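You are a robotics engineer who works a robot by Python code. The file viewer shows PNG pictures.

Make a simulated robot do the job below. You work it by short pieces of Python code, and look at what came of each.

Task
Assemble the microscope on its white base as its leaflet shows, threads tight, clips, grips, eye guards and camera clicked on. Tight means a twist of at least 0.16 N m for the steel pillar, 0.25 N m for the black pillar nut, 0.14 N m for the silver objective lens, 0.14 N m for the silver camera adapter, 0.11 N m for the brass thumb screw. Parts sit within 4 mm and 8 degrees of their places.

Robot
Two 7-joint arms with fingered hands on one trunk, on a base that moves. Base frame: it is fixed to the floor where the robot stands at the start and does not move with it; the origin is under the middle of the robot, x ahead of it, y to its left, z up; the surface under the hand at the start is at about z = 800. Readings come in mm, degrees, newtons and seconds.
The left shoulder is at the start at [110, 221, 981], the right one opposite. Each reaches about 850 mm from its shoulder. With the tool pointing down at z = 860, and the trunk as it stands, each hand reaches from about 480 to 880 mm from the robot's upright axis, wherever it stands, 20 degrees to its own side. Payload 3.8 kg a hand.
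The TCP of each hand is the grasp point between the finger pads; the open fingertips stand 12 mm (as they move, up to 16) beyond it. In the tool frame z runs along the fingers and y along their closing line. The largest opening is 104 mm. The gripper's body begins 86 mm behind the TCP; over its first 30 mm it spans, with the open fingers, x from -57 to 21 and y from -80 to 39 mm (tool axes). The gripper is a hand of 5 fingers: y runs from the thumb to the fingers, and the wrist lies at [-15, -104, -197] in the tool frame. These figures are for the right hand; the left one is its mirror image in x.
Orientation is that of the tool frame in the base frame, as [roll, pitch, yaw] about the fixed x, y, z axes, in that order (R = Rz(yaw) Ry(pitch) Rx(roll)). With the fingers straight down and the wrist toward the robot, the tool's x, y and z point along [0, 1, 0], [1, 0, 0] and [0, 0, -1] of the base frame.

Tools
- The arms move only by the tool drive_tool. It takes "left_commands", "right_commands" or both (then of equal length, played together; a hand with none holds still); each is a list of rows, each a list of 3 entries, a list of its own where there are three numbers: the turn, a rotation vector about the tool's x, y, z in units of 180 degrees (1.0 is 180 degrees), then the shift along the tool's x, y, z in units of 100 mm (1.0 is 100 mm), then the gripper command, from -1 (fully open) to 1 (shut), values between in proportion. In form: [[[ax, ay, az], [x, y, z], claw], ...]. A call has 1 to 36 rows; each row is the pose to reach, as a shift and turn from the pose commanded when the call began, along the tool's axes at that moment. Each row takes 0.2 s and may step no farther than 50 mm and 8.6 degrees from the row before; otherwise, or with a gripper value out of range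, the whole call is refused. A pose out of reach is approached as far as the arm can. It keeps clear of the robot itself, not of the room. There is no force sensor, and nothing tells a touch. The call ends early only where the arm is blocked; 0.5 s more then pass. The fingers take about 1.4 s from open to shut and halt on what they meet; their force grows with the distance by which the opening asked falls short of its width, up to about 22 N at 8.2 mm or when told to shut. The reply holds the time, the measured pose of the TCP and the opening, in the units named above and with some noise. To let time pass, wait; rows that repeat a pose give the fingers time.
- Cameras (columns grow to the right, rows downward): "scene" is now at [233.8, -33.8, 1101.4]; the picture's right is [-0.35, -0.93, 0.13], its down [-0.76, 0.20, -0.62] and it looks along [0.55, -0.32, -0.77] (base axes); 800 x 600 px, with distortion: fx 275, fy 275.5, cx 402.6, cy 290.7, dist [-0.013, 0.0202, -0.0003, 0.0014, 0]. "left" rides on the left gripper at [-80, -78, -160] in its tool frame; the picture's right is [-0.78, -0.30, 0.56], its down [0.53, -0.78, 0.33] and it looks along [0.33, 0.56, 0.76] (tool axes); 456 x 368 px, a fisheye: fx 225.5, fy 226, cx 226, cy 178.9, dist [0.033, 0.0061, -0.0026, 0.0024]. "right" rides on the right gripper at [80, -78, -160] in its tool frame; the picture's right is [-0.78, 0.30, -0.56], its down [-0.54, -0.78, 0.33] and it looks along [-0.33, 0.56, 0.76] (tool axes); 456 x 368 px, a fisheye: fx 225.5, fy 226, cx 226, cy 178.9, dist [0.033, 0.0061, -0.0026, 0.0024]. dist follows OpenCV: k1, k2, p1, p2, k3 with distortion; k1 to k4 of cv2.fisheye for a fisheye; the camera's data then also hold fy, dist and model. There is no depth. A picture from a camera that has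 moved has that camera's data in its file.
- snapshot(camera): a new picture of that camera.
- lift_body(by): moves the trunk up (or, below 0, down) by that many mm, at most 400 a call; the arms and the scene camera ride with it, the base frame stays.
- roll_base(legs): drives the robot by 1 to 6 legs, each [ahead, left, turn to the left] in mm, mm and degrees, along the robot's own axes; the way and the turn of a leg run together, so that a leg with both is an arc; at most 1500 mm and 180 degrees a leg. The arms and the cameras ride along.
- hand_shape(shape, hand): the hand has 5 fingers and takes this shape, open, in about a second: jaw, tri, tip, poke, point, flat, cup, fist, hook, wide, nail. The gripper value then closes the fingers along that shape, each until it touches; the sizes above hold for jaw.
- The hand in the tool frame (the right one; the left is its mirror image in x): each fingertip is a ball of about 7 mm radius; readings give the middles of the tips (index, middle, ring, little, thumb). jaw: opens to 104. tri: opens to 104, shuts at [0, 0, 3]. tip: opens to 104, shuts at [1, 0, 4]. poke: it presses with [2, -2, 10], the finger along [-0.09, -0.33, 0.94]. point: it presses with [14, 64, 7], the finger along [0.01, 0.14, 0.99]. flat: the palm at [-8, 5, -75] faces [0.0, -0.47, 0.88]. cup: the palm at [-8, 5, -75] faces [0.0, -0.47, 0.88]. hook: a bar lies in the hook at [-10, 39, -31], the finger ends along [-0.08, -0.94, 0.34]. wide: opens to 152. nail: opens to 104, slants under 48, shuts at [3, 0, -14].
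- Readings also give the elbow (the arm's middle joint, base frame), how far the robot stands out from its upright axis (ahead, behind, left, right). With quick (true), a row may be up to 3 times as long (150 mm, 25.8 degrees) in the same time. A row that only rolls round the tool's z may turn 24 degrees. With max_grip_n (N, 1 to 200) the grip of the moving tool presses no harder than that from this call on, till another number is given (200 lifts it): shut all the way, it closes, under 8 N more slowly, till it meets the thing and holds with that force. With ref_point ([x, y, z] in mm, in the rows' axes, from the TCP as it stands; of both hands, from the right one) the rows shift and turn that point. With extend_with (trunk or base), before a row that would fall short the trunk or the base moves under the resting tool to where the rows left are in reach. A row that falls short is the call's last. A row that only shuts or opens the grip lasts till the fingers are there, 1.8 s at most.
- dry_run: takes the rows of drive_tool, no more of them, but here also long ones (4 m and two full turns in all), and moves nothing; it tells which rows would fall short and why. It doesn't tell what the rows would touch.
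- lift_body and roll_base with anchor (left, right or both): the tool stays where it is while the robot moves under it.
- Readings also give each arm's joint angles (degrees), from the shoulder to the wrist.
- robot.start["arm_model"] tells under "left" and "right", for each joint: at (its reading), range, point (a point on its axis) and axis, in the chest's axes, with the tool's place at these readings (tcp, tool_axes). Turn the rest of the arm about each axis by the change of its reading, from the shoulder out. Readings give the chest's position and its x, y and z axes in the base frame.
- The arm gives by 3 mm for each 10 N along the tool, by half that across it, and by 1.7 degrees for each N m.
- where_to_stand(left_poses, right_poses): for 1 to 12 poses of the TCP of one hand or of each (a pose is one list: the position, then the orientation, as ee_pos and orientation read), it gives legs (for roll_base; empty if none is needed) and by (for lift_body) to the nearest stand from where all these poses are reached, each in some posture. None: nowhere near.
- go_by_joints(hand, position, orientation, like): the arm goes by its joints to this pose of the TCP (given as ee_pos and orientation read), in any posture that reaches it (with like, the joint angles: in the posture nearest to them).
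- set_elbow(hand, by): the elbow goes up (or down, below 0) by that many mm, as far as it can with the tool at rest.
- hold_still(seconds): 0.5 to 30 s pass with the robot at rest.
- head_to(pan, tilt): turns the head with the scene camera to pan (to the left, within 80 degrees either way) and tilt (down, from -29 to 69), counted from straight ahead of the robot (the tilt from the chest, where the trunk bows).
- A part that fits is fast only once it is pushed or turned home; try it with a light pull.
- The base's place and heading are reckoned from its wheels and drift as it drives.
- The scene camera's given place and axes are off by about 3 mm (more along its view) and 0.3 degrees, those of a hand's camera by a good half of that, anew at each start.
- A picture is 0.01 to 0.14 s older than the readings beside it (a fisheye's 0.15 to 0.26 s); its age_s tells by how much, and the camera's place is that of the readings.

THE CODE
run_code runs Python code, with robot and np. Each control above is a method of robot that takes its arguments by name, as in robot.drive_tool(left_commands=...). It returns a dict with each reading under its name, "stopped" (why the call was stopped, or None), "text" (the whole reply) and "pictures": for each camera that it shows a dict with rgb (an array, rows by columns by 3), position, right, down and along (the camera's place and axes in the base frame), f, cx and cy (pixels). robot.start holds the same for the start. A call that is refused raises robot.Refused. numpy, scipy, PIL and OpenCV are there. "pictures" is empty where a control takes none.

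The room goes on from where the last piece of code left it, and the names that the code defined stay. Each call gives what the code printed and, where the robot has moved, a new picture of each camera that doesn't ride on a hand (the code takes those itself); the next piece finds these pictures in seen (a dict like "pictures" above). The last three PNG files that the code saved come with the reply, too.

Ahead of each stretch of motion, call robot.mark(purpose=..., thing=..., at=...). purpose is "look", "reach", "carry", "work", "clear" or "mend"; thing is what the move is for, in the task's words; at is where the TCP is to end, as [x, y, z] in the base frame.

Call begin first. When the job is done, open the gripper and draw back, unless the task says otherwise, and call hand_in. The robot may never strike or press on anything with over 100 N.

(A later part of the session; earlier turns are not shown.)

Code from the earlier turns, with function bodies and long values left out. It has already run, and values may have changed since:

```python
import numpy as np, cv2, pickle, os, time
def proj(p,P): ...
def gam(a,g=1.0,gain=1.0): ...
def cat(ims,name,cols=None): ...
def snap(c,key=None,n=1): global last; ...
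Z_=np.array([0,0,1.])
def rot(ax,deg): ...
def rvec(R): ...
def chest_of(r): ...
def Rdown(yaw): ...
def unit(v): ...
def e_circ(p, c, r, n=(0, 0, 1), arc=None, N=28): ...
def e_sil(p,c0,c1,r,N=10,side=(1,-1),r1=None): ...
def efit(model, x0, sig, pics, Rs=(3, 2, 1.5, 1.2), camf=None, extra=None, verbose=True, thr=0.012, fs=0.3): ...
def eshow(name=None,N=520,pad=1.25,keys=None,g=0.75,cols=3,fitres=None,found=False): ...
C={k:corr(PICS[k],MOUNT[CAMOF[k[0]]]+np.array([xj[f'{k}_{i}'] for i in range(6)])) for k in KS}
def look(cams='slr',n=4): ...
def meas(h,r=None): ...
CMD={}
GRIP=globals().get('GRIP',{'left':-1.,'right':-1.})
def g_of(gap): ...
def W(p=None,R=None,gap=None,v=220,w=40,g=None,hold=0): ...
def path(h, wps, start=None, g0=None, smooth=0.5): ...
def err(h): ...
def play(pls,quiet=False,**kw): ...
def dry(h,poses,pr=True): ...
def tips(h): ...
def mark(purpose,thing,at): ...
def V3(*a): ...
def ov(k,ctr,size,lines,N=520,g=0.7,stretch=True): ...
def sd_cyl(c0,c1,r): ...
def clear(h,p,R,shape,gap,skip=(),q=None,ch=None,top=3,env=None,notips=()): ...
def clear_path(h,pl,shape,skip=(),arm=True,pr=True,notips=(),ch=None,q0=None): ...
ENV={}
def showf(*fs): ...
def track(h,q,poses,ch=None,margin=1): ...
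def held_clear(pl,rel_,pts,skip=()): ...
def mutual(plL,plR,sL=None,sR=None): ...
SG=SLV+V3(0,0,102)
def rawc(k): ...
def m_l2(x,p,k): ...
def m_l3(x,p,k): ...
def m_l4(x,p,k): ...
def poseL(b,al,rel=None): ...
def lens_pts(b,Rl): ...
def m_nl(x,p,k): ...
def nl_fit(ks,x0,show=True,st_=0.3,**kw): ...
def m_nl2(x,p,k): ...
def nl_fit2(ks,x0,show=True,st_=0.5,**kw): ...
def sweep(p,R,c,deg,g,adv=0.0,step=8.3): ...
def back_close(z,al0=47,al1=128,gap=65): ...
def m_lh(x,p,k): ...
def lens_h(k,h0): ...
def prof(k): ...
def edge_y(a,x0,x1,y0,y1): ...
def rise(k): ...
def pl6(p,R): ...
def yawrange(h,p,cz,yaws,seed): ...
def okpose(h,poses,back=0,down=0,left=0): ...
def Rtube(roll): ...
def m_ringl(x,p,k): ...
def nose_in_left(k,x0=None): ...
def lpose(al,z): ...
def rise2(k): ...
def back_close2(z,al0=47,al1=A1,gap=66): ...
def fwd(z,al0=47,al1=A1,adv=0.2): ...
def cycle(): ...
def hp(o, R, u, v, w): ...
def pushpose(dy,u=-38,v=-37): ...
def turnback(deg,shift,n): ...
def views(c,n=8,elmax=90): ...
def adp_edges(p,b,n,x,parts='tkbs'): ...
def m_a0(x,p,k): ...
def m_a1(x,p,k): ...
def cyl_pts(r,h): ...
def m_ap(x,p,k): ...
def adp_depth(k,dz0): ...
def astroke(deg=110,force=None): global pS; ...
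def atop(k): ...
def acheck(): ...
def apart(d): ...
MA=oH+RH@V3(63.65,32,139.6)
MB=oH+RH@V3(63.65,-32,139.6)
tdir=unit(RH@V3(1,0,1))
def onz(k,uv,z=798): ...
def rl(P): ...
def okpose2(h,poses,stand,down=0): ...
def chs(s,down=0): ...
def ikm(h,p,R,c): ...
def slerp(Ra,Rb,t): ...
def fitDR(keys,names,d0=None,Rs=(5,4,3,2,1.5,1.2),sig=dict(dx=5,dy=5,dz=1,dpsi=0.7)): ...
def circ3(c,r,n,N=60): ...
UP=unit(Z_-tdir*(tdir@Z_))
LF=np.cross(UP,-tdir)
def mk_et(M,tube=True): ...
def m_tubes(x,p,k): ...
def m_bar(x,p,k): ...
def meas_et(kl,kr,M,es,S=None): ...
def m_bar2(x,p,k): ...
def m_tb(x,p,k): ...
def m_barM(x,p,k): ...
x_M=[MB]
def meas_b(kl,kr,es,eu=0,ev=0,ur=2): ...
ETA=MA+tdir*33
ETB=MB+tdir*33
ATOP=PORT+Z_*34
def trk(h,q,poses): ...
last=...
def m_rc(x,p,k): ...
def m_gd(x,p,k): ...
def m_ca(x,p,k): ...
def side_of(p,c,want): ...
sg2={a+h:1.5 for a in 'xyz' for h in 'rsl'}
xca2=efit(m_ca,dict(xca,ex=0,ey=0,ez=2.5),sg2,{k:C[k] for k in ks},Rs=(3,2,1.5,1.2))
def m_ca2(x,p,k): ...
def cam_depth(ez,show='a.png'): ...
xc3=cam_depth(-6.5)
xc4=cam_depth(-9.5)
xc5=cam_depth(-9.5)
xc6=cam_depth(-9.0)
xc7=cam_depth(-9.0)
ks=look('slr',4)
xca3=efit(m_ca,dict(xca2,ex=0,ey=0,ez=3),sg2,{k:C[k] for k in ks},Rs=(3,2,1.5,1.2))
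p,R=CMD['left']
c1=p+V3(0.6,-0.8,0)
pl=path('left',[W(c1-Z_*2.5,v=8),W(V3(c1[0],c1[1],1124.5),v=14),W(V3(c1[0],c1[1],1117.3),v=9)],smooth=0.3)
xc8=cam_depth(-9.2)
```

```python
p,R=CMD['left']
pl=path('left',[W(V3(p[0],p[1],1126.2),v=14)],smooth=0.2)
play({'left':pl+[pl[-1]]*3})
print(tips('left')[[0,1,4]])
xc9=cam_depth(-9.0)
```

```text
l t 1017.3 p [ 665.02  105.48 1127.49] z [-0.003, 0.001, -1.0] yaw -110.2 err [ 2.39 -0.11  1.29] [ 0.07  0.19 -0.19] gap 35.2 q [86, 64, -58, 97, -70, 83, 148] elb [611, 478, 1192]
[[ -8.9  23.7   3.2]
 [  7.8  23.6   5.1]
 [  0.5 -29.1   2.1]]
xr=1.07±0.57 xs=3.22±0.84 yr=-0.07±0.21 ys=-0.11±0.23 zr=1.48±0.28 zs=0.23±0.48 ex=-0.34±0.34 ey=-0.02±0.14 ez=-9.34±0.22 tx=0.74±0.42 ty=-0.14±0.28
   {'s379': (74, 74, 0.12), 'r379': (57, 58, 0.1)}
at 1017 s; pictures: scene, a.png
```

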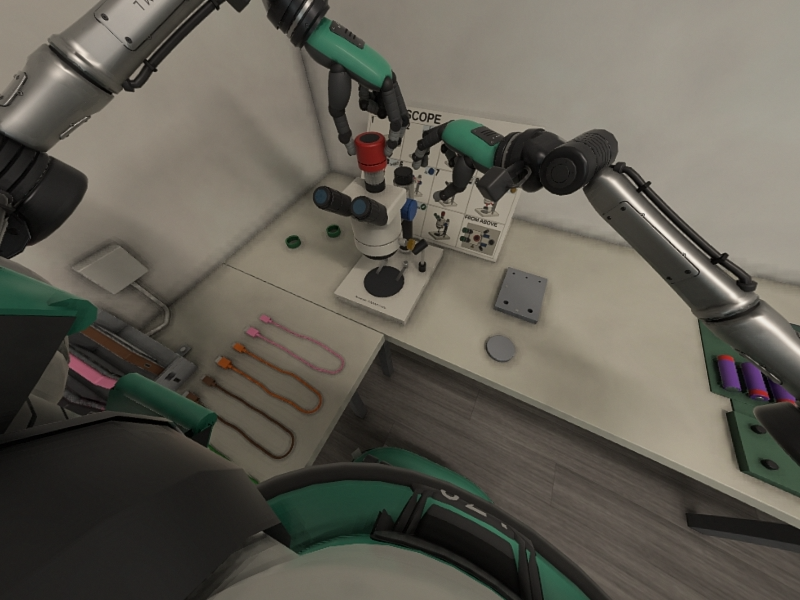

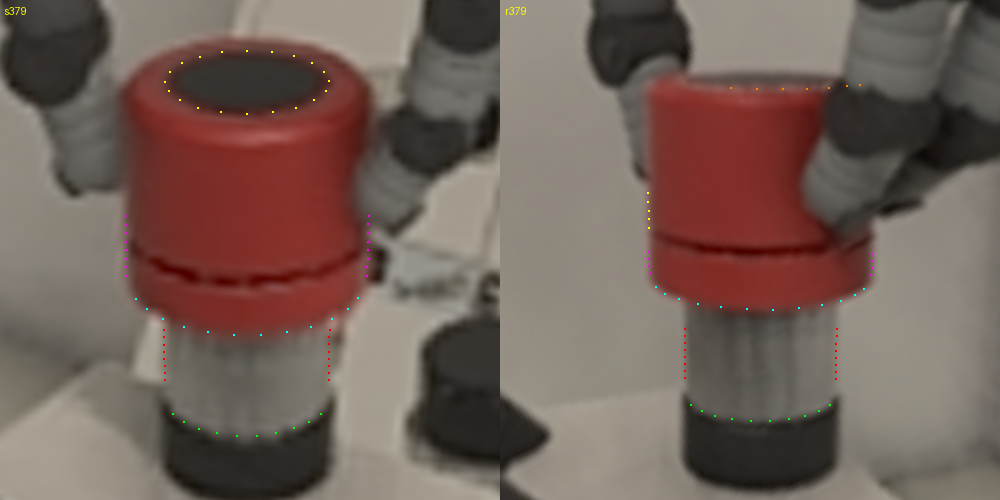

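```python
import cv2
def planeview(k,o,a,b,ra,rb,res=0.2):
    A,B=np.meshgrid(np.arange(ra[0],ra[1],res),np.arange(rb[1],rb[0],-res))
    P=o+A.reshape(-1,1)*a+B.reshape(-1,1)*b
    U=proj(C[k],P).astype(np.float32).reshape(A.shape+(2,))
    return cv2.remap(C[k]['rgb'].astype(np.float32),U[...,0],U[...,1],cv2.INTER_CUBIC)
def shift(T_,I):
    r=cv2.matchTemplate(I,T_,cv2.TM_CCOEFF_NORMED); j,i=np.unravel_index(r.argmax(),r.shape); return i,j,r.max()
a_=np.cross(unit((ATOP-C['r379']['position'])*V3(1,1,0)),Z_); d_=np.cross(Z_,a_)
ofs={'r370':xca2,'r371':xc3,'r372':xc4,'r373':xc5,'r374':xc6,'r375':xc7,'r377':xca3,'r378':xc8,'r379':xc9}
def pv(k):
    x=ofs[k]; o=ATOP+V3(x['xr'],x['yr'],x['zr']+x['ez'])-d_*22
    return planeview(k,o,a_,Z_,(0,50),(5,62))
I0=pv('r377'); Tm=I0[40:235,50:200]
for k in ofs:
    i,j,s=shift(Tm,pv(k)); print(k,'finger height over camera vs r377: %.1f'%((40-j)*0.2),round(float(s),3))
cat([np.clip(gam(pv(k),0.7),0,255).astype(np.uint8) for k in ('r371','r374','r375','r377','r378','r379')],'a.png')
```

```text
r370 finger height over camera vs r377: 0.0 0.992
r371 finger height over camera vs r377: 0.2 0.974
r372 finger height over camera vs r377: 0.0 0.953
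r373 finger height over camera vs r377: -0.6 0.948
r374 finger height over camera vs r377: 0.8 0.972
r375 finger height over camera vs r377: 1.2 0.976
r377 finger height over camera vs r377: 0.0 1.0
r378 finger height over camera vs r377: -0.4 0.959
r379 finger height over camera vs r377: 0.6 0.976
<string>:49: RuntimeWarning: invalid value encountered in power
<string>:49: RuntimeWarning: invalid value encountered in cast
at 1017 s; pictures: a.png
```

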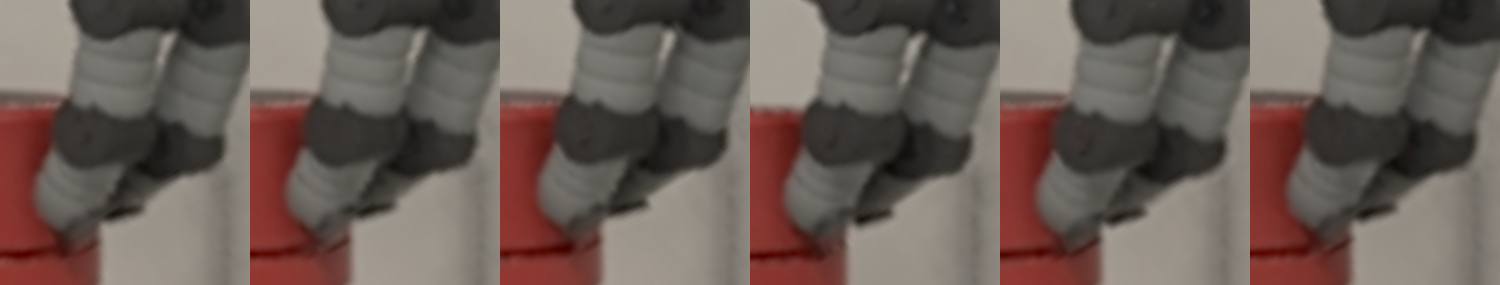

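```python
ENV['camm']=sd_cyl(ATOP-Z_*8,ATOP+Z_*33,22.6)
p,R=CMD['left']; ch=chest_of(last)
CMD['left']=(p+V3(2.0,-0.6,1.2),R); p,R=CMD['left']
pl1=[(p-Z_*1.2,R,1.0),(p-Z_*1.2,R,g_of(64))]+path('left',[W(p+Z_*42,v=120)],start=(p-Z_*1.2,R),g0=g_of(64),smooth=0.3)
clear_path('left',pl1[1:],'tri')
G2=V3(901.7,188.2,798); G1=V3(900.5,302,798)
RG2=Rdown(-62)
plL=path('left',[W(V3(745,165,1170),Rdown(-100),v=200),W(V3(850,215,1050),Rdown(-80),v=230),W(G2+Z_*100,RG2,gap=58,v=220),W(G2+Z_*42,RG2,v=120)],start=pl1[-1][:2],g0=g_of(64))
clear_path('left',plL,'tri'); mutual(plL,[(*CMD['right'],GRIP['right'])],'tri','tri'); dry('left',pl1+plL+[(G2+Z_*10,RG2,0)])
q,e=track('left',np.array(last['left_joint angles']),pl1+plL); print(q.round(),e); print(clear('left',G2+Z_*12,RG2,'tri',56,q=q,top=5))
```

```text
left clear [(8.8, 'camm', 'thumb', 0), (21.6, 'adp', 'tipT', 0), (48.3, 'head', 'tipM', 0), (54.6, 'epB', 'tipT', 0), (76.6, 'epA', 'tipI', 0)] ik 0.1 rows 5
left clear [(19.6, 'camm', 'tipI', 1), (20.8, 'g2', 'tipM', 14), (29.0, 'desk', 'tipM', 14), (44.2, 'leaflet', 'middle', 14), (52.6, 'adp', 'tipI', 1)] ik 0.1 rows 15
mutual (52.0, 0, (np.int64(10), np.int64(2)))
left dry: every row is in reach
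[ 63.  58. -67.  56. -81.  44. 146.] 0.05569071571137073
[(-1.0, 'desk', 'tipM'), (9.9, 'g2', 'tipT'), (32.5, 'leaflet', 'middle'), (52.6, 'g1', 'thumb'), (94.4, 'arm', 'cam')]
at 1017 s; pictures: scene
```

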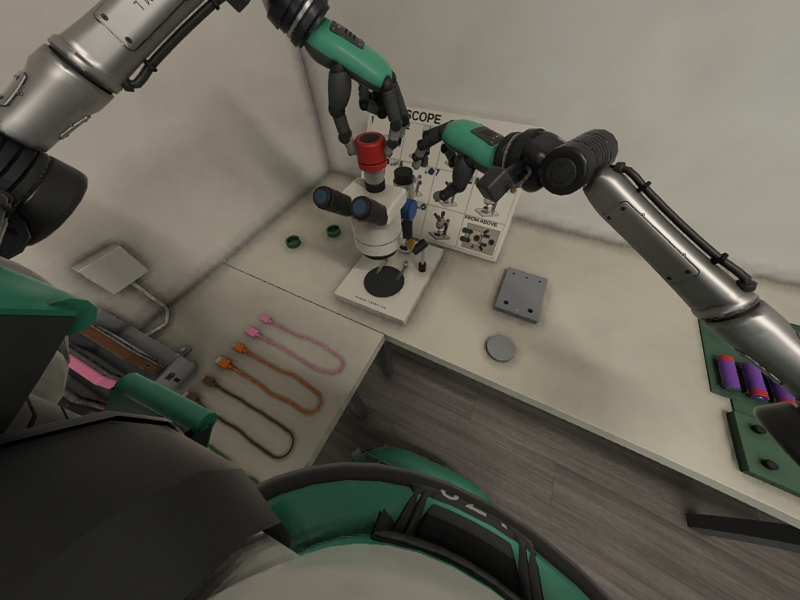

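```python
mark('clear','red camera',pl1[-1][0])
ok=play({'left':pl1})
xcA=cam_depth(-9.2,show=None); i0=eshow(None,N=450,keys=[list(efit.last[2])[1]])
if ok:
    mark('reach','green eye guard',G2+Z_*13)
    play({'left':plL+[plL[-1]]*2})
ks=look('slr',4); print(ks)
xg0=dict(x=G2[0],y=G2[1],z=798,h=13.5,r=19.7,ri=15)
xg=efit(m_gd,xg0,dict(x=3,y=3,h=2,r=1,ri=1),{ks[1]:C[ks[1]]}); i1=eshow(None,N=450,pad=2.2)
xgs=efit(m_gd,xg,dict(x=3,y=3),{ks[0]:C[ks[0]]}); i2=eshow(None,N=450,pad=3)
cat(i0+i1+i2,'a.png')
```

```text
l t 1020.0 p [ 665.22  106.58 1169.59] z [-0.003, 0.001, -1.0] yaw -110.2 err [0.59 1.59 0.19] [ 0.07  0.19 -0.19] gap 64.3 q [92, 62, -58, 93, -69, 88, 149] elb [613, 469, 1208]
xr=0.42±0.56 xs=3.43±0.84 yr=-0.20±0.24 ys=-0.20±0.24 zr=1.79±0.28 zs=0.02±0.48 ex=-0.42±0.34 ey=-0.03±0.15 ez=-9.38±0.21 tx=0.74±0.39 ty=0.11±0.27
   {'s380': (73, 74, 0.11), 'r380': (58, 58, 0.13)}
l t 1023.4 p [901.08 189.44 838.99] z [-0.002, 0.001, -1.0] yaw -62.3 err [-0.62  1.24 -1.01] [ 0.04  0.14 -0.29] gap 57.9 q [64, 58, -69, 55, -79, 44, 145] elb [604, 464, 1121]
['s381', 'l381', 'r381']
x=902.96±0.22 y=188.86±0.10 h=13.85±0.47 r=19.71±0.14 ri=15.06±0.11
   {'l381': (58, 58, 0.21)}
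x=902.16±0.37 y=188.76±0.24
   {'s381': (58, 58, 0.3)}
at 1023 s; pictures: scene, a.png
```

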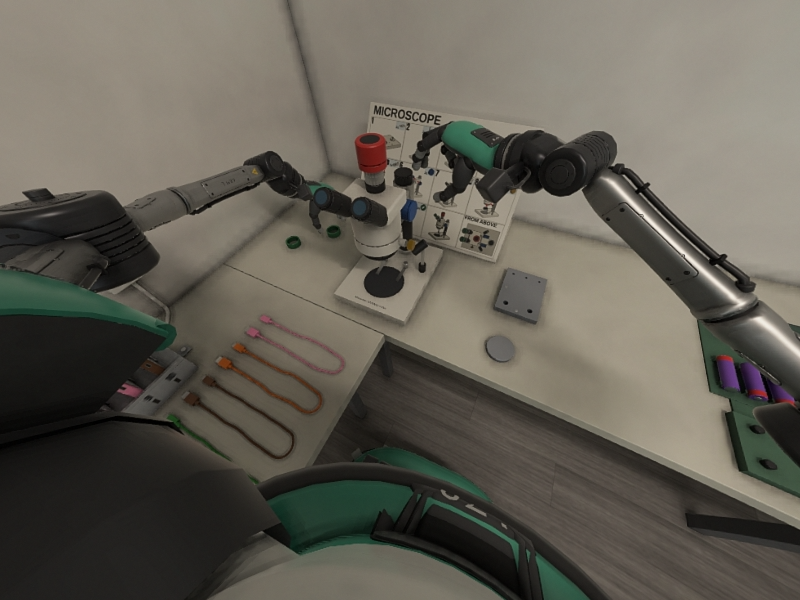

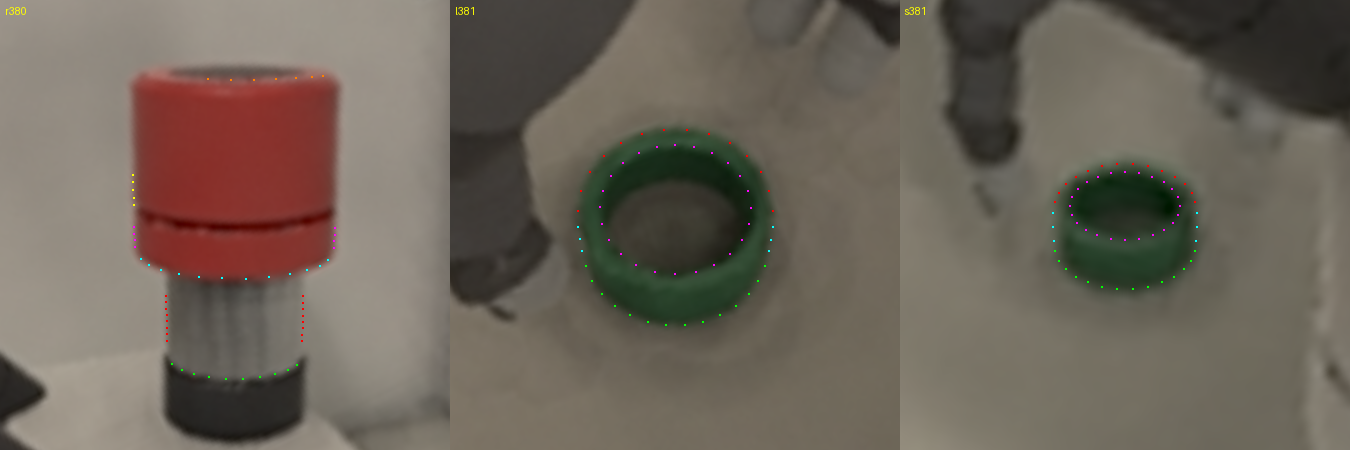

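```python
e0=err('left')[0]
PG=V3(902.7,188.8,811.3)+RG2[:,1]*1.0-e0*V3(0.7,0.7,0.8)
pl=path('left',[W(PG,RG2,gap=52,v=60)],smooth=0.4)
play({'left':pl+[(PG,RG2,g_of(50)),(PG,RG2,1.0)]},max_grip_n=15)
print(tips('left')[[0,1,4]])
ks=look('sl',4)
xg=efit(m_gd,dict(xg,x=902.7,y=188.8),dict(x=3,y=3),{ks[1]:C[ks[1]]}); i1=eshow(None,N=500,pad=2.2)
cat(i1+[ov(ks[0],G2+Z_*10,100,[],N=500)],'a.png')
```

```text
l t 1026.2 p [902.58 188.54 811.39] z [-0.002, 0.001, -1.0] yaw -62.3 err [-1.02  1.49 -0.71] [ 0.04  0.14 -0.29] gap 32.3 q [62, 55, -68, 50, -77, 42, 141] elb [604, 450, 1109]
[[ -8.7  21.6   3.6]
 [  8.9  19.1   2.8]
 [ -0.2 -25.    3.2]]
x=901.25±0.09 y=188.19±0.09
   {'l382': (53, 58, 0.27)}
at 1026 s; pictures: scene, a.png
```

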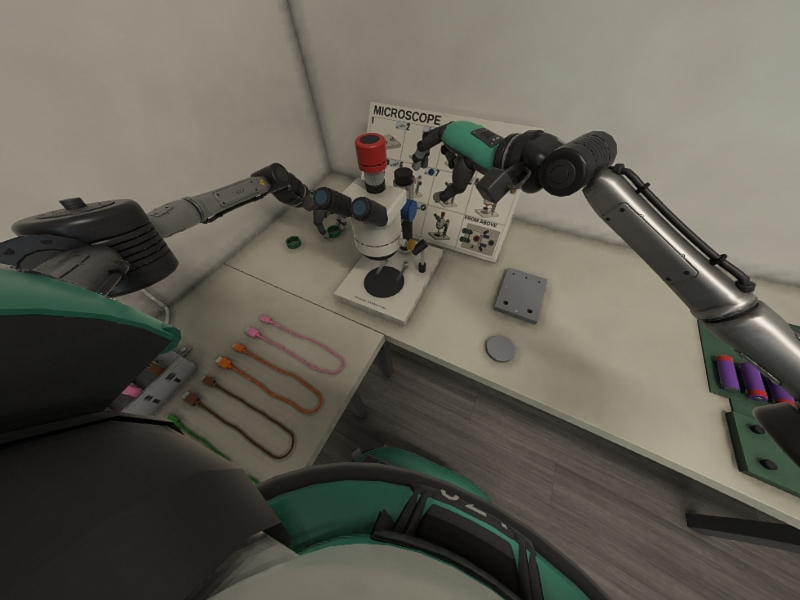

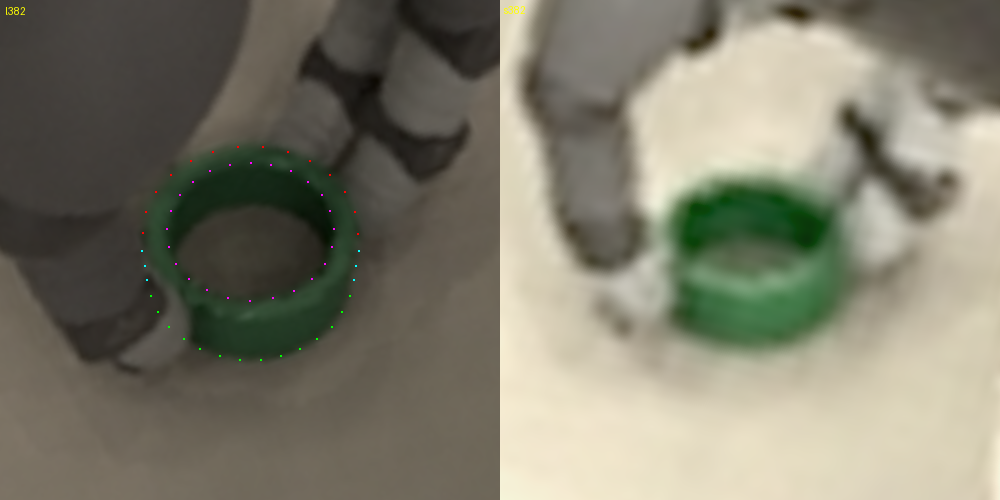

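```python
ENV.pop('g2',None)
p,R=meas('left'); relG=(R.T@(V3(xg['x'],xg['y'],798)-p),np.diag([1,-1,-1.])); print(relG[0])
relG=(V3(-0.8,-1.0,13.3),relG[1])
CMD['left']=(CMD['left'][0]+V3(-0.8,1.3,-0.8),CMD['left'][1])
ch=chest_of(last); ql=np.array(last['left_joint angles'])
def carry_guard(ET,ro,y0,v1,v2,v3,f=(0.15,0.5,0.85),gap=10):
    RG=Rtube(ro); ye=-47-ro; p,R=CMD['left']
    tilt=lambda t,Rr: rot(LF,-45*t)@Rr
    PRE=ET+tdir*gap-RG@relG[0]
    Rs_=[tilt(t,Rdown(y0+(ye-y0)*a)) for a,t in zip(f,(0,0.2,0.75))]
    return path('left',[W(p+Z_*45,v=120),W(v1,Rs_[0],v=230,w=41),W(v2,Rs_[1],v=230,w=41),W(v3,Rs_[2],v=230,w=41),W(PRE+tdir*32,RG,v=180,w=41),W(PRE,RG,v=80)]),RG
print(np.degrees(np.linalg.norm(rvec(rot(LF,-45)@Rdown(-47-178)@Rtube(178).T))))
for ro in (165,178):
  for v1,v2,v3 in (((860,225,960),(760,255,1110),(650,260,1160)),((850,235,980),(720,275,1100),(630,260,1150)),((830,250,980),(690,290,1080),(620,262,1140))):
    pl,RG=carry_guard(ETB,ro,-62,V3(*v1),V3(*v2),V3(*v3))
    print(ro,v2,trk('left',ql,pl)); clear_path('left',pl[3:],'tri'); 
```

```text
[-1.32 -0.29 13.39]
1.171126902464876
165 (760, 255, 1110) (array([ 81.8 ,  85.23, -51.04, 132.65, -72.99,  96.9 ,  58.53]), np.float64(0.1), 10)
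left clear [(12.3, 'epB', 'tipM', 22), (34.0, 'epA', 'tipM', 22), (45.3, 'head', 'tipM', 22), (76.8, 'desk', 'tipM', 0), (84.3, 'camm', 'tipT', 22)] ik 0.0 rows 23
165 (720, 275, 1100) (array([ 80.76,  85.16, -49.97, 132.65, -73.05,  97.  ,  58.56]), np.float64(0.1), 11)
left clear [(12.3, 'epB', 'tipM', 22), (34.0, 'epA', 'tipM', 22), (45.3, 'head', 'tipM', 22), (80.7, 'desk', 'tipM', 0), (84.3, 'camm', 'tipT', 22)] ik 0.0 rows 23
165 (690, 290, 1080) (array([ 79.47,  85.06, -48.64, 132.65, -73.12,  97.13,  58.59]), np.float64(0.1), 11)
left clear [(12.3, 'epB', 'tipM', 23), (34.0, 'epA', 'tipM', 23), (45.3, 'head', 'tipM', 23), (73.9, 'desk', 'tipM', 0), (84.3, 'camm', 'tipT', 23)] ik 0.0 rows 24
178 (760, 255, 1110) (array([ 83.19,  80.78, -51.88, 133.89, -78.06, 104.29,  52.62]), np.float64(0.1), 4)
left clear [(12.3, 'epB', 'tipM', 24), (35.6, 'epA', 'tipM', 24), (45.3, 'head', 'tipM', 24), (72.0, 'desk', 'tipM', 0), (83.8, 'camm', 'tipT', 24)] ik 0.0 rows 25
178 (720, 275, 1100) (array([ 81.75,  80.6 , -50.36, 133.89, -78.2 , 104.56,  52.68]), np.float64(0.1), 7)
left clear [(12.3, 'epB', 'tipM', 24), (35.6, 'epA', 'tipM', 24), (45.3, 'head', 'tipM', 24), (76.8, 'desk', 'tipM', 0), (83.8, 'camm', 'tipT', 24)] ik 0.0 rows 25
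178 (690, 290, 1080) (array([ 80.24,  80.38, -48.77, 133.89, -78.35, 104.85,  52.74]), np.float64(0.1), 8)
left clear [(12.3, 'epB', 'tipM', 24), (35.6, 'epA', 'tipM', 24), (45.3, 'head', 'tipM', 24), (75.3, 'desk', 'tipM', 0), (83.8, 'camm', 'tipT', 24)] ik 0.0 rows 25
at 1026 s; pictures: none, as the robot has not moved
```

```python
plL,RG=carry_guard(ETB,170,-62,V3(850,235,980),V3(720,275,1100),V3(630,260,1150))
clear_path('left',plL,'tri'); held_clear(plL,relG,cyl_pts(19.5,14)); mutual(plL,[(*CMD['right'],GRIP['right'])],'tri','tri')
t=dry('left',plL+[(ETB+tdir*0,RG,1),(ETB+tdir*50,RG,1),(ETA+tdir*50,RG,1),(ETA,RG,1)])
print(clear('left',ETB+tdir*3,RG,'tri',33,skip=('epB',)),clear('left',ETB+tdir*3,RG,'tri',54,skip=('epB',)))
# where are the eyepiece tops now (right camera, scene)
def m_eps(x,p,k):
    E=[]
    for M,s in ((MA,'a'),(MB,'b')):
        o=M+UP*x['u']+tdir*x['s']+LF*x['v']
        E+=[e_circ(p,o+tdir*x['h'],x['rg'],tdir,N=20)]
        if k[0]=='r':
            E+=[e_sil(p,o+tdir*2,o+tdir*22,16.65,N=10,side=(1,-1) if s=='a' else (SU,))]
    return E
P_=e_sil(C['r381'],MB,MB+tdir,10,N=1,side=(1,))[0][0]; SU=1 if (P_-MB)@UP>0 else -1
xq=efit(m_eps,dict(u=0.5,s=1,v=0,h=32.5,rg=10.3),dict(u=2,s=2,v=2,rg=0.5),{k:C[k] for k in ('r381','s381')}); eshow('a.png',N=600)
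```

```text
left clear [(5.7, 'desk', 'tipM', 0), (12.3, 'epB', 'tipM', 26), (34.6, 'epA', 'tipM', 26), (45.3, 'head', 'tipM', 26), (48.1, 'leaflet', 'middle', 0)] ik 0.1 rows 27
held [(3.4, 'desk', 0), (10.4, 'epB', 26), (29.8, 'epA', 26), (43.1, 'head', 26)]
mutual (161.6, 26, (np.int64(48), np.int64(95)))
left dry: every row is in reach
[(26.0, 'head', 'tipM'), (30.2, 'epA', 'little'), (60.5, 'camm', 'tipT')] [(29.8, 'head', 'tipM'), (30.2, 'epA', 'little'), (54.7, 'camm', 'tipT')]
u=-0.15±0.07 s=1.57±0.10 v=-0.85±0.13 rg=9.79±0.08
   {'r381': (53, 70, 0.2), 's381': (40, 40, 0.16)}
at 1026 s; pictures: scene, a.png
```

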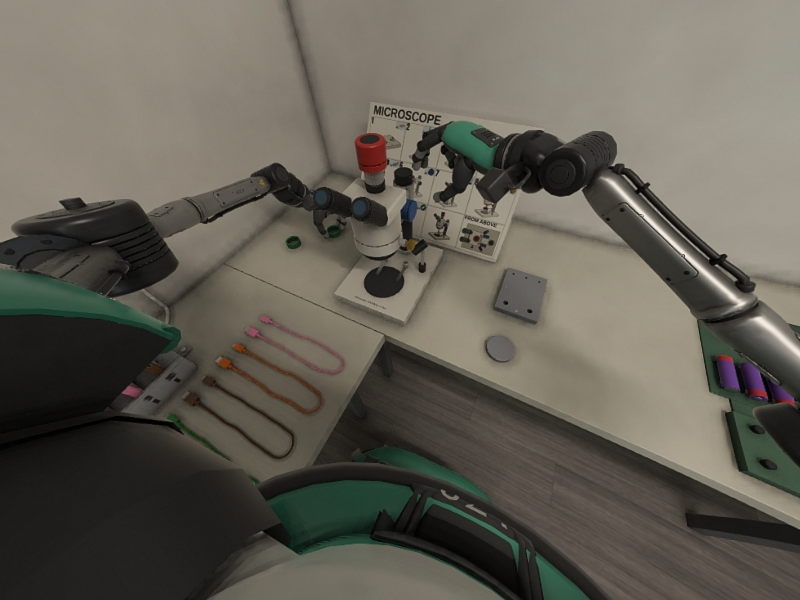

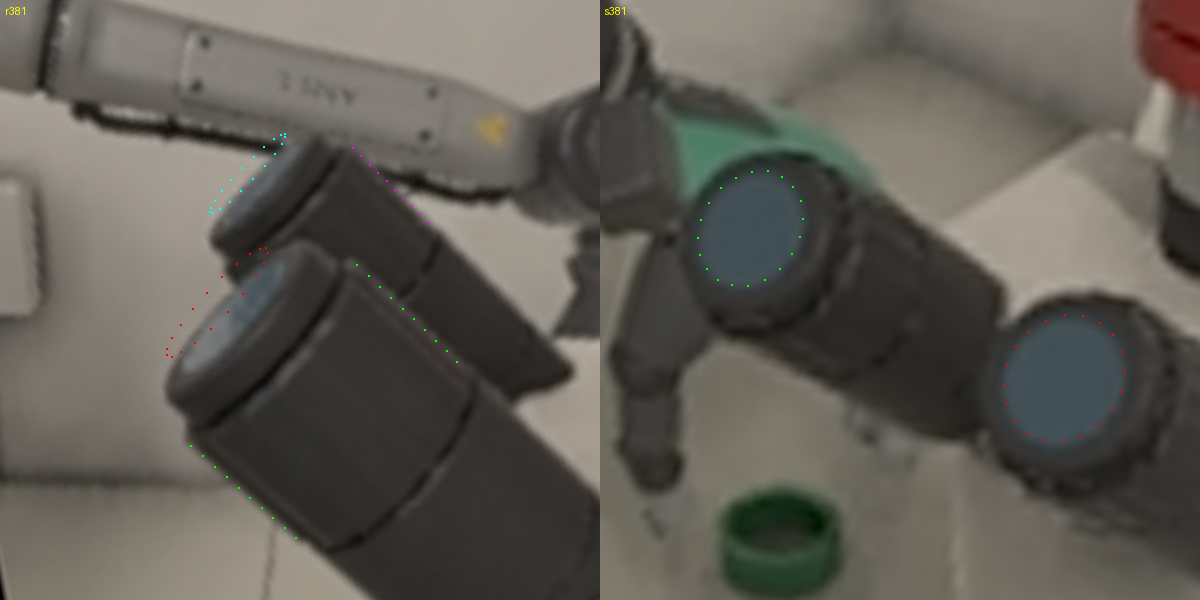

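```python
mark('carry','green eye guard',ETB+tdir*6)
play({'left':plL+[plL[-1]]*2})
print(tips('left')[[0,1,4]])
ks=look('slr',4); print(ks)
p,R=meas('left'); b=p+R@relG[0]
L=[circ3(ETB,14.7,tdir),circ3(ETB,10,tdir),circ3(b,19.3,R[:,2]),circ3(b-R[:,2]*13.8,15,R[:,2])]
cat([ov(k,ETB+tdir*10,100,L,N=500) for k in ks]+[ov(k,ETB+tdir*10,100,[],N=500) for k in ks],'a.png',3)
```

```text
l t 1032.2 p [ 606.16  210.36 1113.09] z [0.49, -0.504, -0.712] yaw 148.1 err [ 0.36 -0.87  1.15] [ 0.27  0.25 -0.02] gap 29.7 q [77, 82, -46, 133, -75, 101, 57] elb [573, 564, 1200]
[[ -8.7  21.6   3.6]
 [  9.1  20.7   3.4]
 [  0.1 -23.6   3.3]]
['s383', 'l383', 'r383']
at 1032 s; pictures: scene, a.png
```

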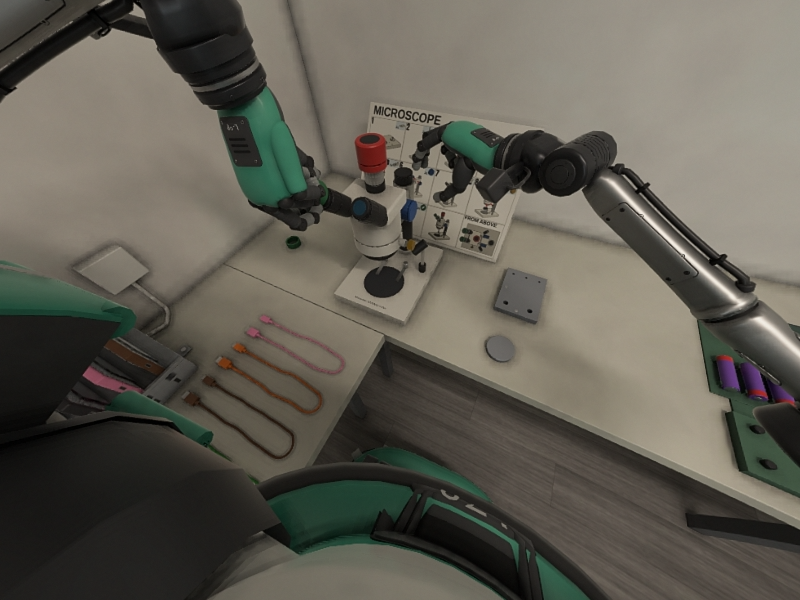

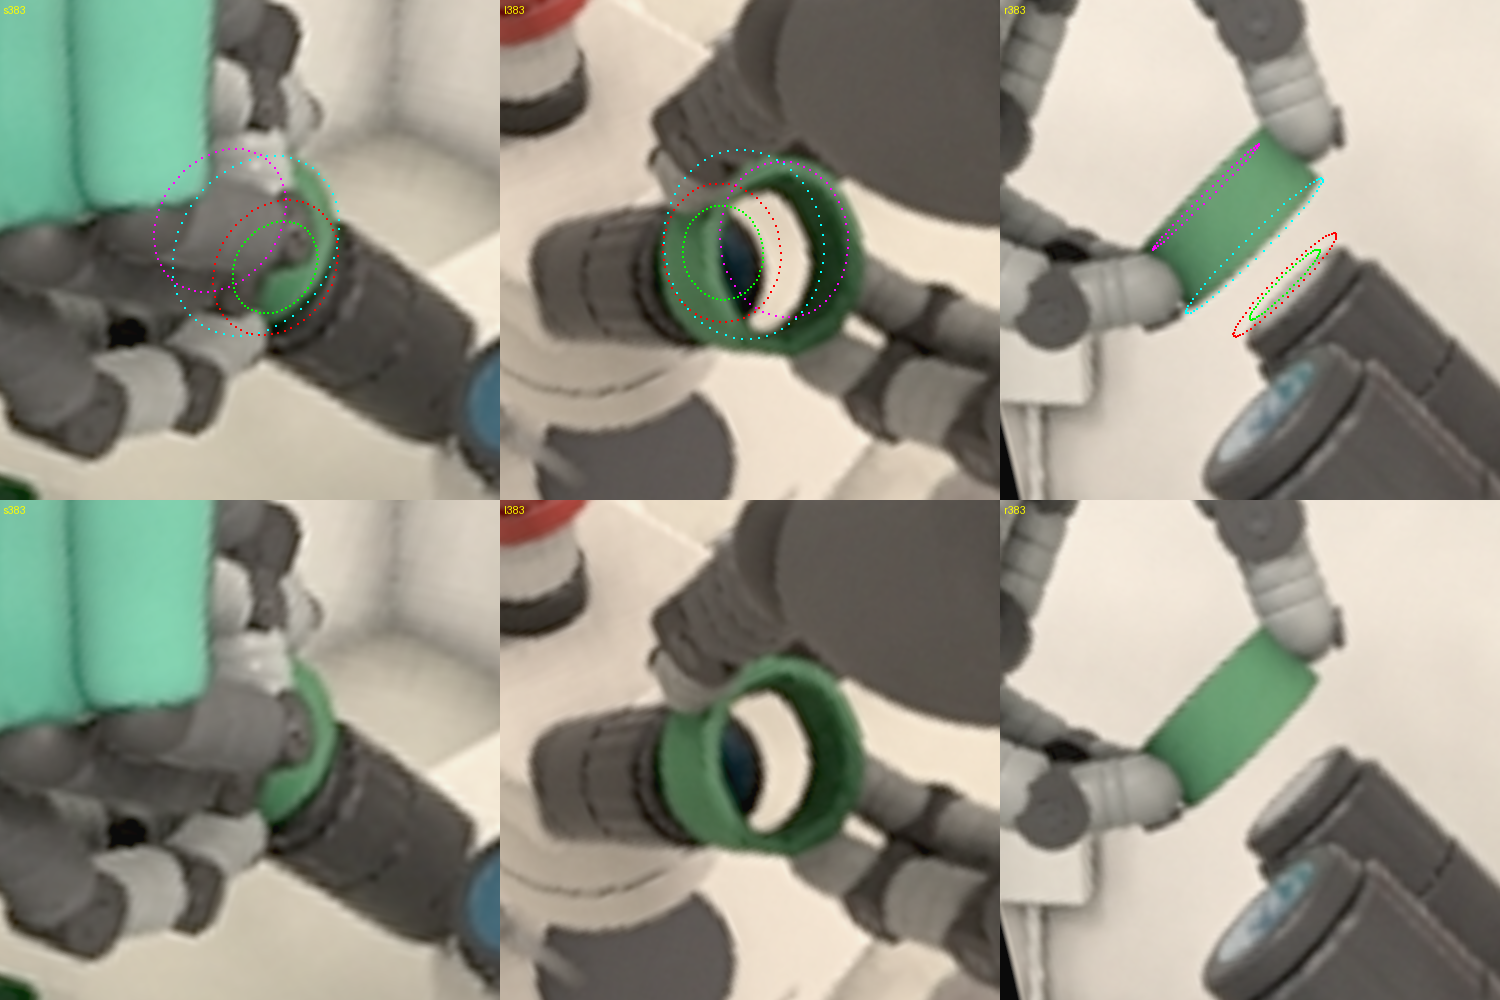

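```python
def m_ge(x,p,k):
    h=k[0]
    o=x_M[0]+UP*x['u'+h]+LF*x['v'+h]+tdir*(x['s'+h]+x['H'])      # eyepiece top centre
    n=unit(tdir+UP*np.tan(np.radians(x['tu']))+LF*np.tan(np.radians(x['tv'])))
    b=o+UP*x['eu']+LF*x['ev']+tdir*x['es']; F=lambda t:b+n*t
    isb=x_M[0] is MB
    if h=='r':
        sd=(SU,) if isb else (1,-1)
        E=[e_sil(p,o-tdir*10,o-tdir*50,16.7,N=14,side=sd)]
        if x['es']>1.5: E+=[e_circ(p,o-tdir*0.4,x['rf']-0.5,tdir,arc=(105,255),N=24)]
        if x['es']>-2: E+=[e_sil(p,o-tdir*max(2,1.5-x['es']),o-tdir*5,x['rf'],N=3)]
        E+=[e_circ(p,o-tdir*x['hs'],16.7,tdir,arc=((0,70) if SU>0 else (-70,0)) if isb else (-60,60),N=16)]
        vb=(p['position']-F(0))@n; vt=(p['position']-F(x['h']))@n
        E+=[e_circ(p,F(0),x['r']-0.4,n,arc=(-68,68) if vb>0 else (112,248),N=28),e_circ(p,F(x['h']),x['r']-0.4,n,arc=(112,248) if vt>0 else (-68,68),N=28),e_sil(p,F(1.5),F(4),x['r'],N=3),e_sil(p,F(10),F(12.5),x['r'],N=2)]
    else:
        E=[e_sil(p,o-tdir*max(16,18-x['es']),o-tdir*52,16.7,N=14)]
        if x['es']>2: E+=[e_circ(p,o-tdir*0.4,x['rf']-0.5,tdir,arc=(135,225),N=14)]
        E+=[e_circ(p,F(x['h']),x['ri'],n,arc=(100,260),N=24),e_circ(p,F(x['h']-0.3),x['r']-0.3,n,arc=(100,260),N=24),e_circ(p,F(0.3),x['r']-0.3,n,arc=(-35,60) if SG>0 else (-60,35),N=18),e_sil(p,F(2),F(12),x['r'],N=5,side=(SG,))]
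        if x['es']>2: E+=[e_circ(p,F(0),x['rj'],n,arc=(120,240),N=20)]
    return E
x_M=[MB]
p,R=meas('left')
P_=e_sil(C[ks[1]],ETB,ETB+tdir,10,N=1,side=(1,))[0][0]; SG=1 if (P_-ETB)@R[:,1]>0 else -1
x=dict(ur=-0.2,vr=0,sr=-0.3,ul=0,vl=0,sl=0,H=31.5,hs=31.5,eu=0,ev=0,es=14,tu=0,tv=0,rf=14.6,r=19,h=14,ri=15.2,rj=15)
sg=dict(ur=2,sr=2,ul=3,vl=3,eu=3,ev=3,es=3,tu=3,tv=3,rf=1,r=0.7,h=1,ri=0.7,rj=0.7,hs=1.5)
xr_=efit(m_ge,x,{k:sg[k] for k in ('ur','sr','eu','es','tu','rf','r','h','hs')},{ks[2]:C[ks[2]]},Rs=(3,2,1.5,1.2)); i1=eshow(None,N=600)
best=None
for ul,vl in ((0,0),(-2,0),(-1.5,2),(-2,-2)):
    xl_=efit(m_ge,dict(xr_,ul=ul,vl=vl),{k:sg[k] for k in ('ul','vl','ev','tv','ri','rj')},{ks[1]:C[ks[1]]},Rs=(3,2,1.5,1.2)); n_=int((efit.last[4][ks[1]][2]>0.5).sum())
    if best is None or n_>best[0]: best=(n_,xl_,eshow(None,N=600))
xge=efit(m_ge,best[1],sg,{k:C[k] for k in ks[1:]},Rs=(2,1.5,1.2))
eshow('a.png',N=700)
```

```text
ur=-0.14±0.11 sr=-0.36±0.12 hs=30.58±0.25 eu=1.70±0.17 es=12.47±0.14 tu=-0.26±0.29 rf=14.31±0.12 r=18.57±0.12 h=15.54±0.11
   {'r383': (67, 78, 0.08)}
ul=0.18±0.15 vl=0.48±0.31 ev=0.20±0.37 tv=1.78±1.51 ri=16.21±0.19 rj=14.95±0.32
   {'l383': (50, 83, 0.22)}
ul=-1.98±0.11 vl=3.82±0.18 ev=-1.13±0.19 tv=0.89±1.02 ri=18.28±0.15 rj=15.28±0.19
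   {'l383': (80, 83, 0.23)}
ul=-1.64±0.09 vl=4.19±0.14 ev=-0.88±0.18 tv=1.87±0.89 ri=15.95±0.18 rj=15.68±0.19
   {'l383': (75, 83, 0.2)}
ul=-2.84±0.14 vl=-6.26±0.23 ev=6.21±0.28 tv=-8.98±1.20 ri=15.60±0.27 rj=14.19±0.25
   {'l383': (57, 83, 0.24)}
ur=-0.16±0.10 sr=-0.37±0.11 ul=-1.57±0.12 vl=4.25±0.16 hs=30.52±0.24 eu=1.64±0.13 ev=-1.24±0.18 es=12.52±0.18 tu=-0.05±0.30 tv=0.68±0.48 rf=14.31±0.11 r=19.00±0.09 h=15.72±0.26 ri=18.60±0.13 rj=15.57±0.16
   {'l383': (82, 83, 0.19), 'r383': (67, 78, 0.11)}
at 1032 s; pictures: a.png
```

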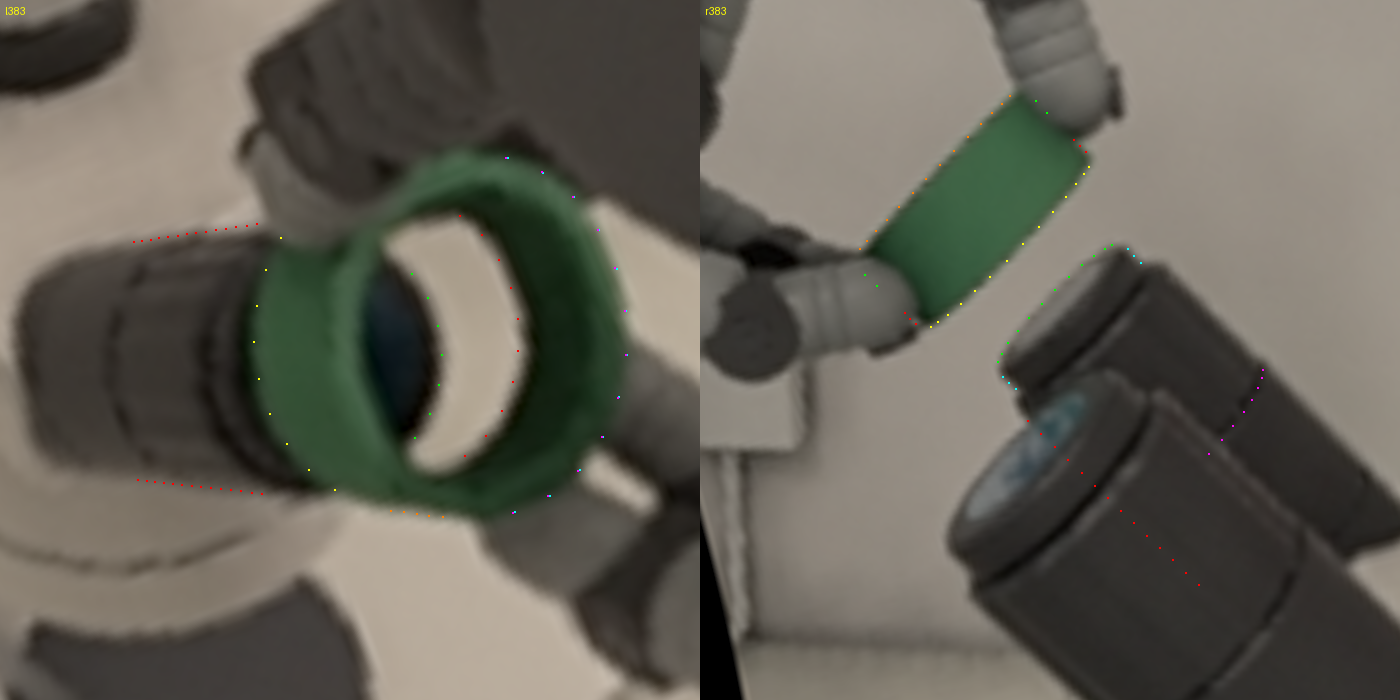

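```python
def m_ge(x,p,k):
    h=k[0]
    o=x_M[0]+UP*x['u'+h]+LF*x['v'+h]+tdir*(x['s'+h]+x['H'])
    n=unit(tdir+UP*np.tan(np.radians(x['tu']))+LF*np.tan(np.radians(x['tv'])))
    b=o+UP*x['eu']+LF*x['ev']+tdir*x['es']; F=lambda t:b+n*t
    isb=x_M[0] is MB; es=ES[0]
    if h=='r':
        sd=(-SU,) if isb else (1,-1)
        E=[e_sil(p,o-tdir*11,o-tdir*50,16.7,N=14,side=sd)]
        if es>1.5: E+=[e_circ(p,o-tdir*0.4,x['rf']-0.5,tdir,arc=(105,255),N=24)]
        if es>-1: E+=[e_sil(p,o-tdir*2,o-tdir*5,x['rf'],N=3)]
        E+=[e_circ(p,o-tdir*x['hs'],16.7,tdir,arc=((0,70) if SU>0 else (-70,0)) if isb else (-60,60),N=16)]
        E+=[e_circ(p,F(0),x['r']-0.4,n,arc=(-68,68),N=28),e_circ(p,F(x['h']),x['r']-0.4,n,arc=(112,248),N=28),e_sil(p,F(1.5),F(4),x['r'],N=3)]
    else:
        E=[e_sil(p,o-tdir*max(14,20-es),o-tdir*52,x['rkl'],N=14)]
        if es>2: E+=[e_circ(p,o-tdir*0.4,x['rf']-0.5,tdir,arc=(135,225),N=14),e_circ(p,F(0),x['rj'],n,arc=(115,245),N=24)]
        E+=[e_circ(p,F(x['h']-0.3),x['rl']-0.3,n,arc=(100,260),N=28),e_circ(p,F(0.3),x['rl']-0.3,n,arc=(-35,60) if SG>0 else (-60,35),N=18),e_sil(p,F(2),F(12),x['rl'],N=5,side=(SG,))]
    return E
ES=[12.5]
x=dict(xge,rkl=16.5,rl=18.8,r=18.6,h=15.5,rj=15.3)
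sg=dict(ur=2,sr=2,ul=3,vl=3,sl=2,eu=3,ev=3,es=3,tu=3,tv=3,rf=1,r=0.7,h=1,rl=0.7,rj=0.7,hs=1.5,rkl=0.6)
xge=efit(m_ge,x,sg,{k:C[k] for k in ks[1:]},Rs=(2,1.5,1.2))
eshow('a.png',N=700)
```

```text
ur=0.00±0.07 sr=-0.39±0.12 ul=-1.29±0.64 vl=4.68±0.88 sl=0.98±1.59 hs=30.47±0.24 eu=1.82±0.12 ev=-1.01±0.18 es=12.53±0.19 tu=-0.13±0.29 tv=0.30±0.54 rf=14.26±0.13 r=18.52±0.14 h=15.64±0.27 rj=15.75±0.18 rkl=16.53±0.18 rl=18.96±0.23
   {'l383': (73, 75, 0.19), 'r383': (73, 74, 0.11)}
at 1032 s; pictures: a.png
```

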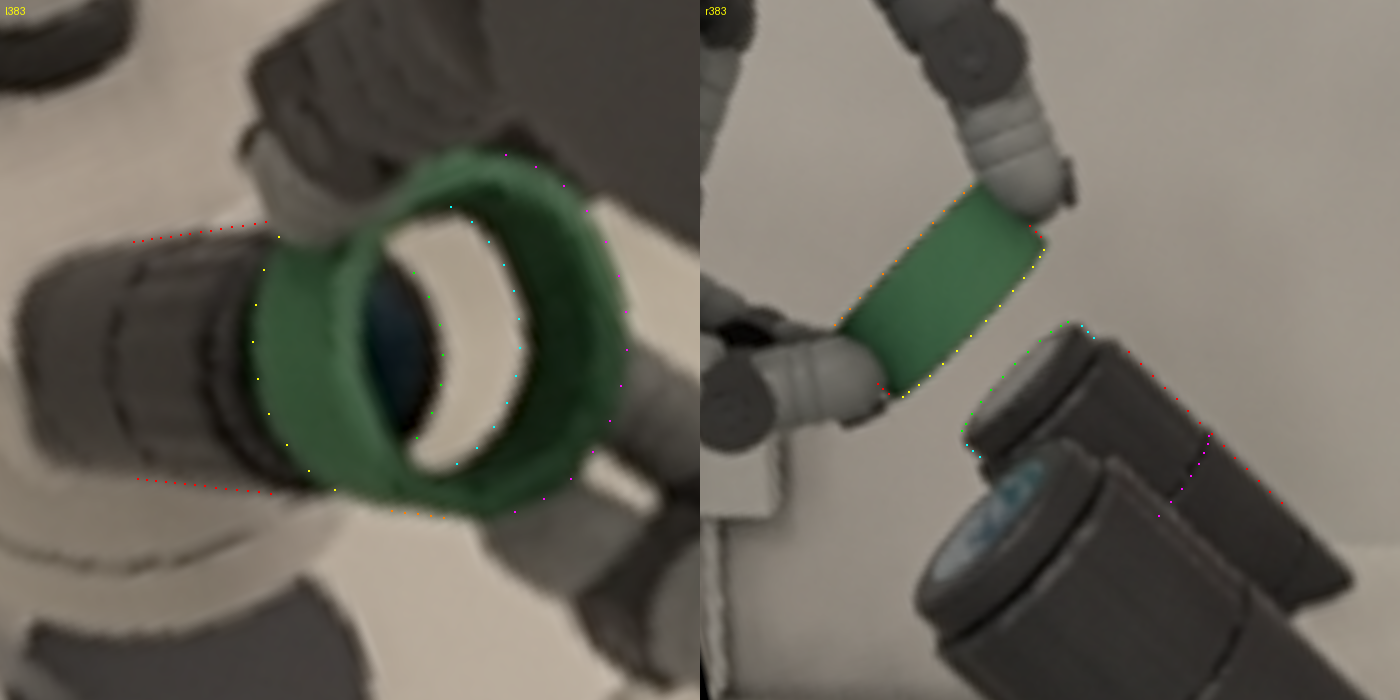

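```python
p,R=CMD['left']
p2=p-UP*1.9+LF*1.0-tdir*9.5
play({'left':[(p+(p2-p)*0.5,R,1.0),(p2,R,1.0),(p2,R,1.0),(p2,R,1.0)]})
ks=look('lr',4); print(ks)
ES=[3]
sgs=dict(ur=1.5,sr=1.5,ul=2,vl=2,sl=1,eu=3,ev=3,es=3,tu=1.5,tv=1.5)
xge2=efit(m_ge,dict(xge,eu=0,ev=0,es=3),sgs,{k:C[k] for k in ks},Rs=(2.5,2,1.5,1.2))
eshow('a.png',N=650)
```

```text
l t 1033.2 p [ 611.27  208.19 1105.19] z [0.49, -0.503, -0.712] yaw 148.2 err [1.01 0.12 1.31] [0.27 0.25 0.08] gap 29.7 q [76, 82, -46, 132, -77, 100, 56] elb [570, 563, 1201]
['l384', 'r384']
ur=-0.07±0.07 sr=-0.29±0.13 ul=-0.90±0.18 vl=3.06±0.24 sl=0.54±0.39 eu=0.17±0.11 ev=1.05±0.15 es=3.42±0.14 tu=-0.27±0.29 tv=0.61±0.27
   {'l384': (71, 75, 0.13), 'r384': (72, 74, 0.14)}
at 1033 s; pictures: scene, a.png
```

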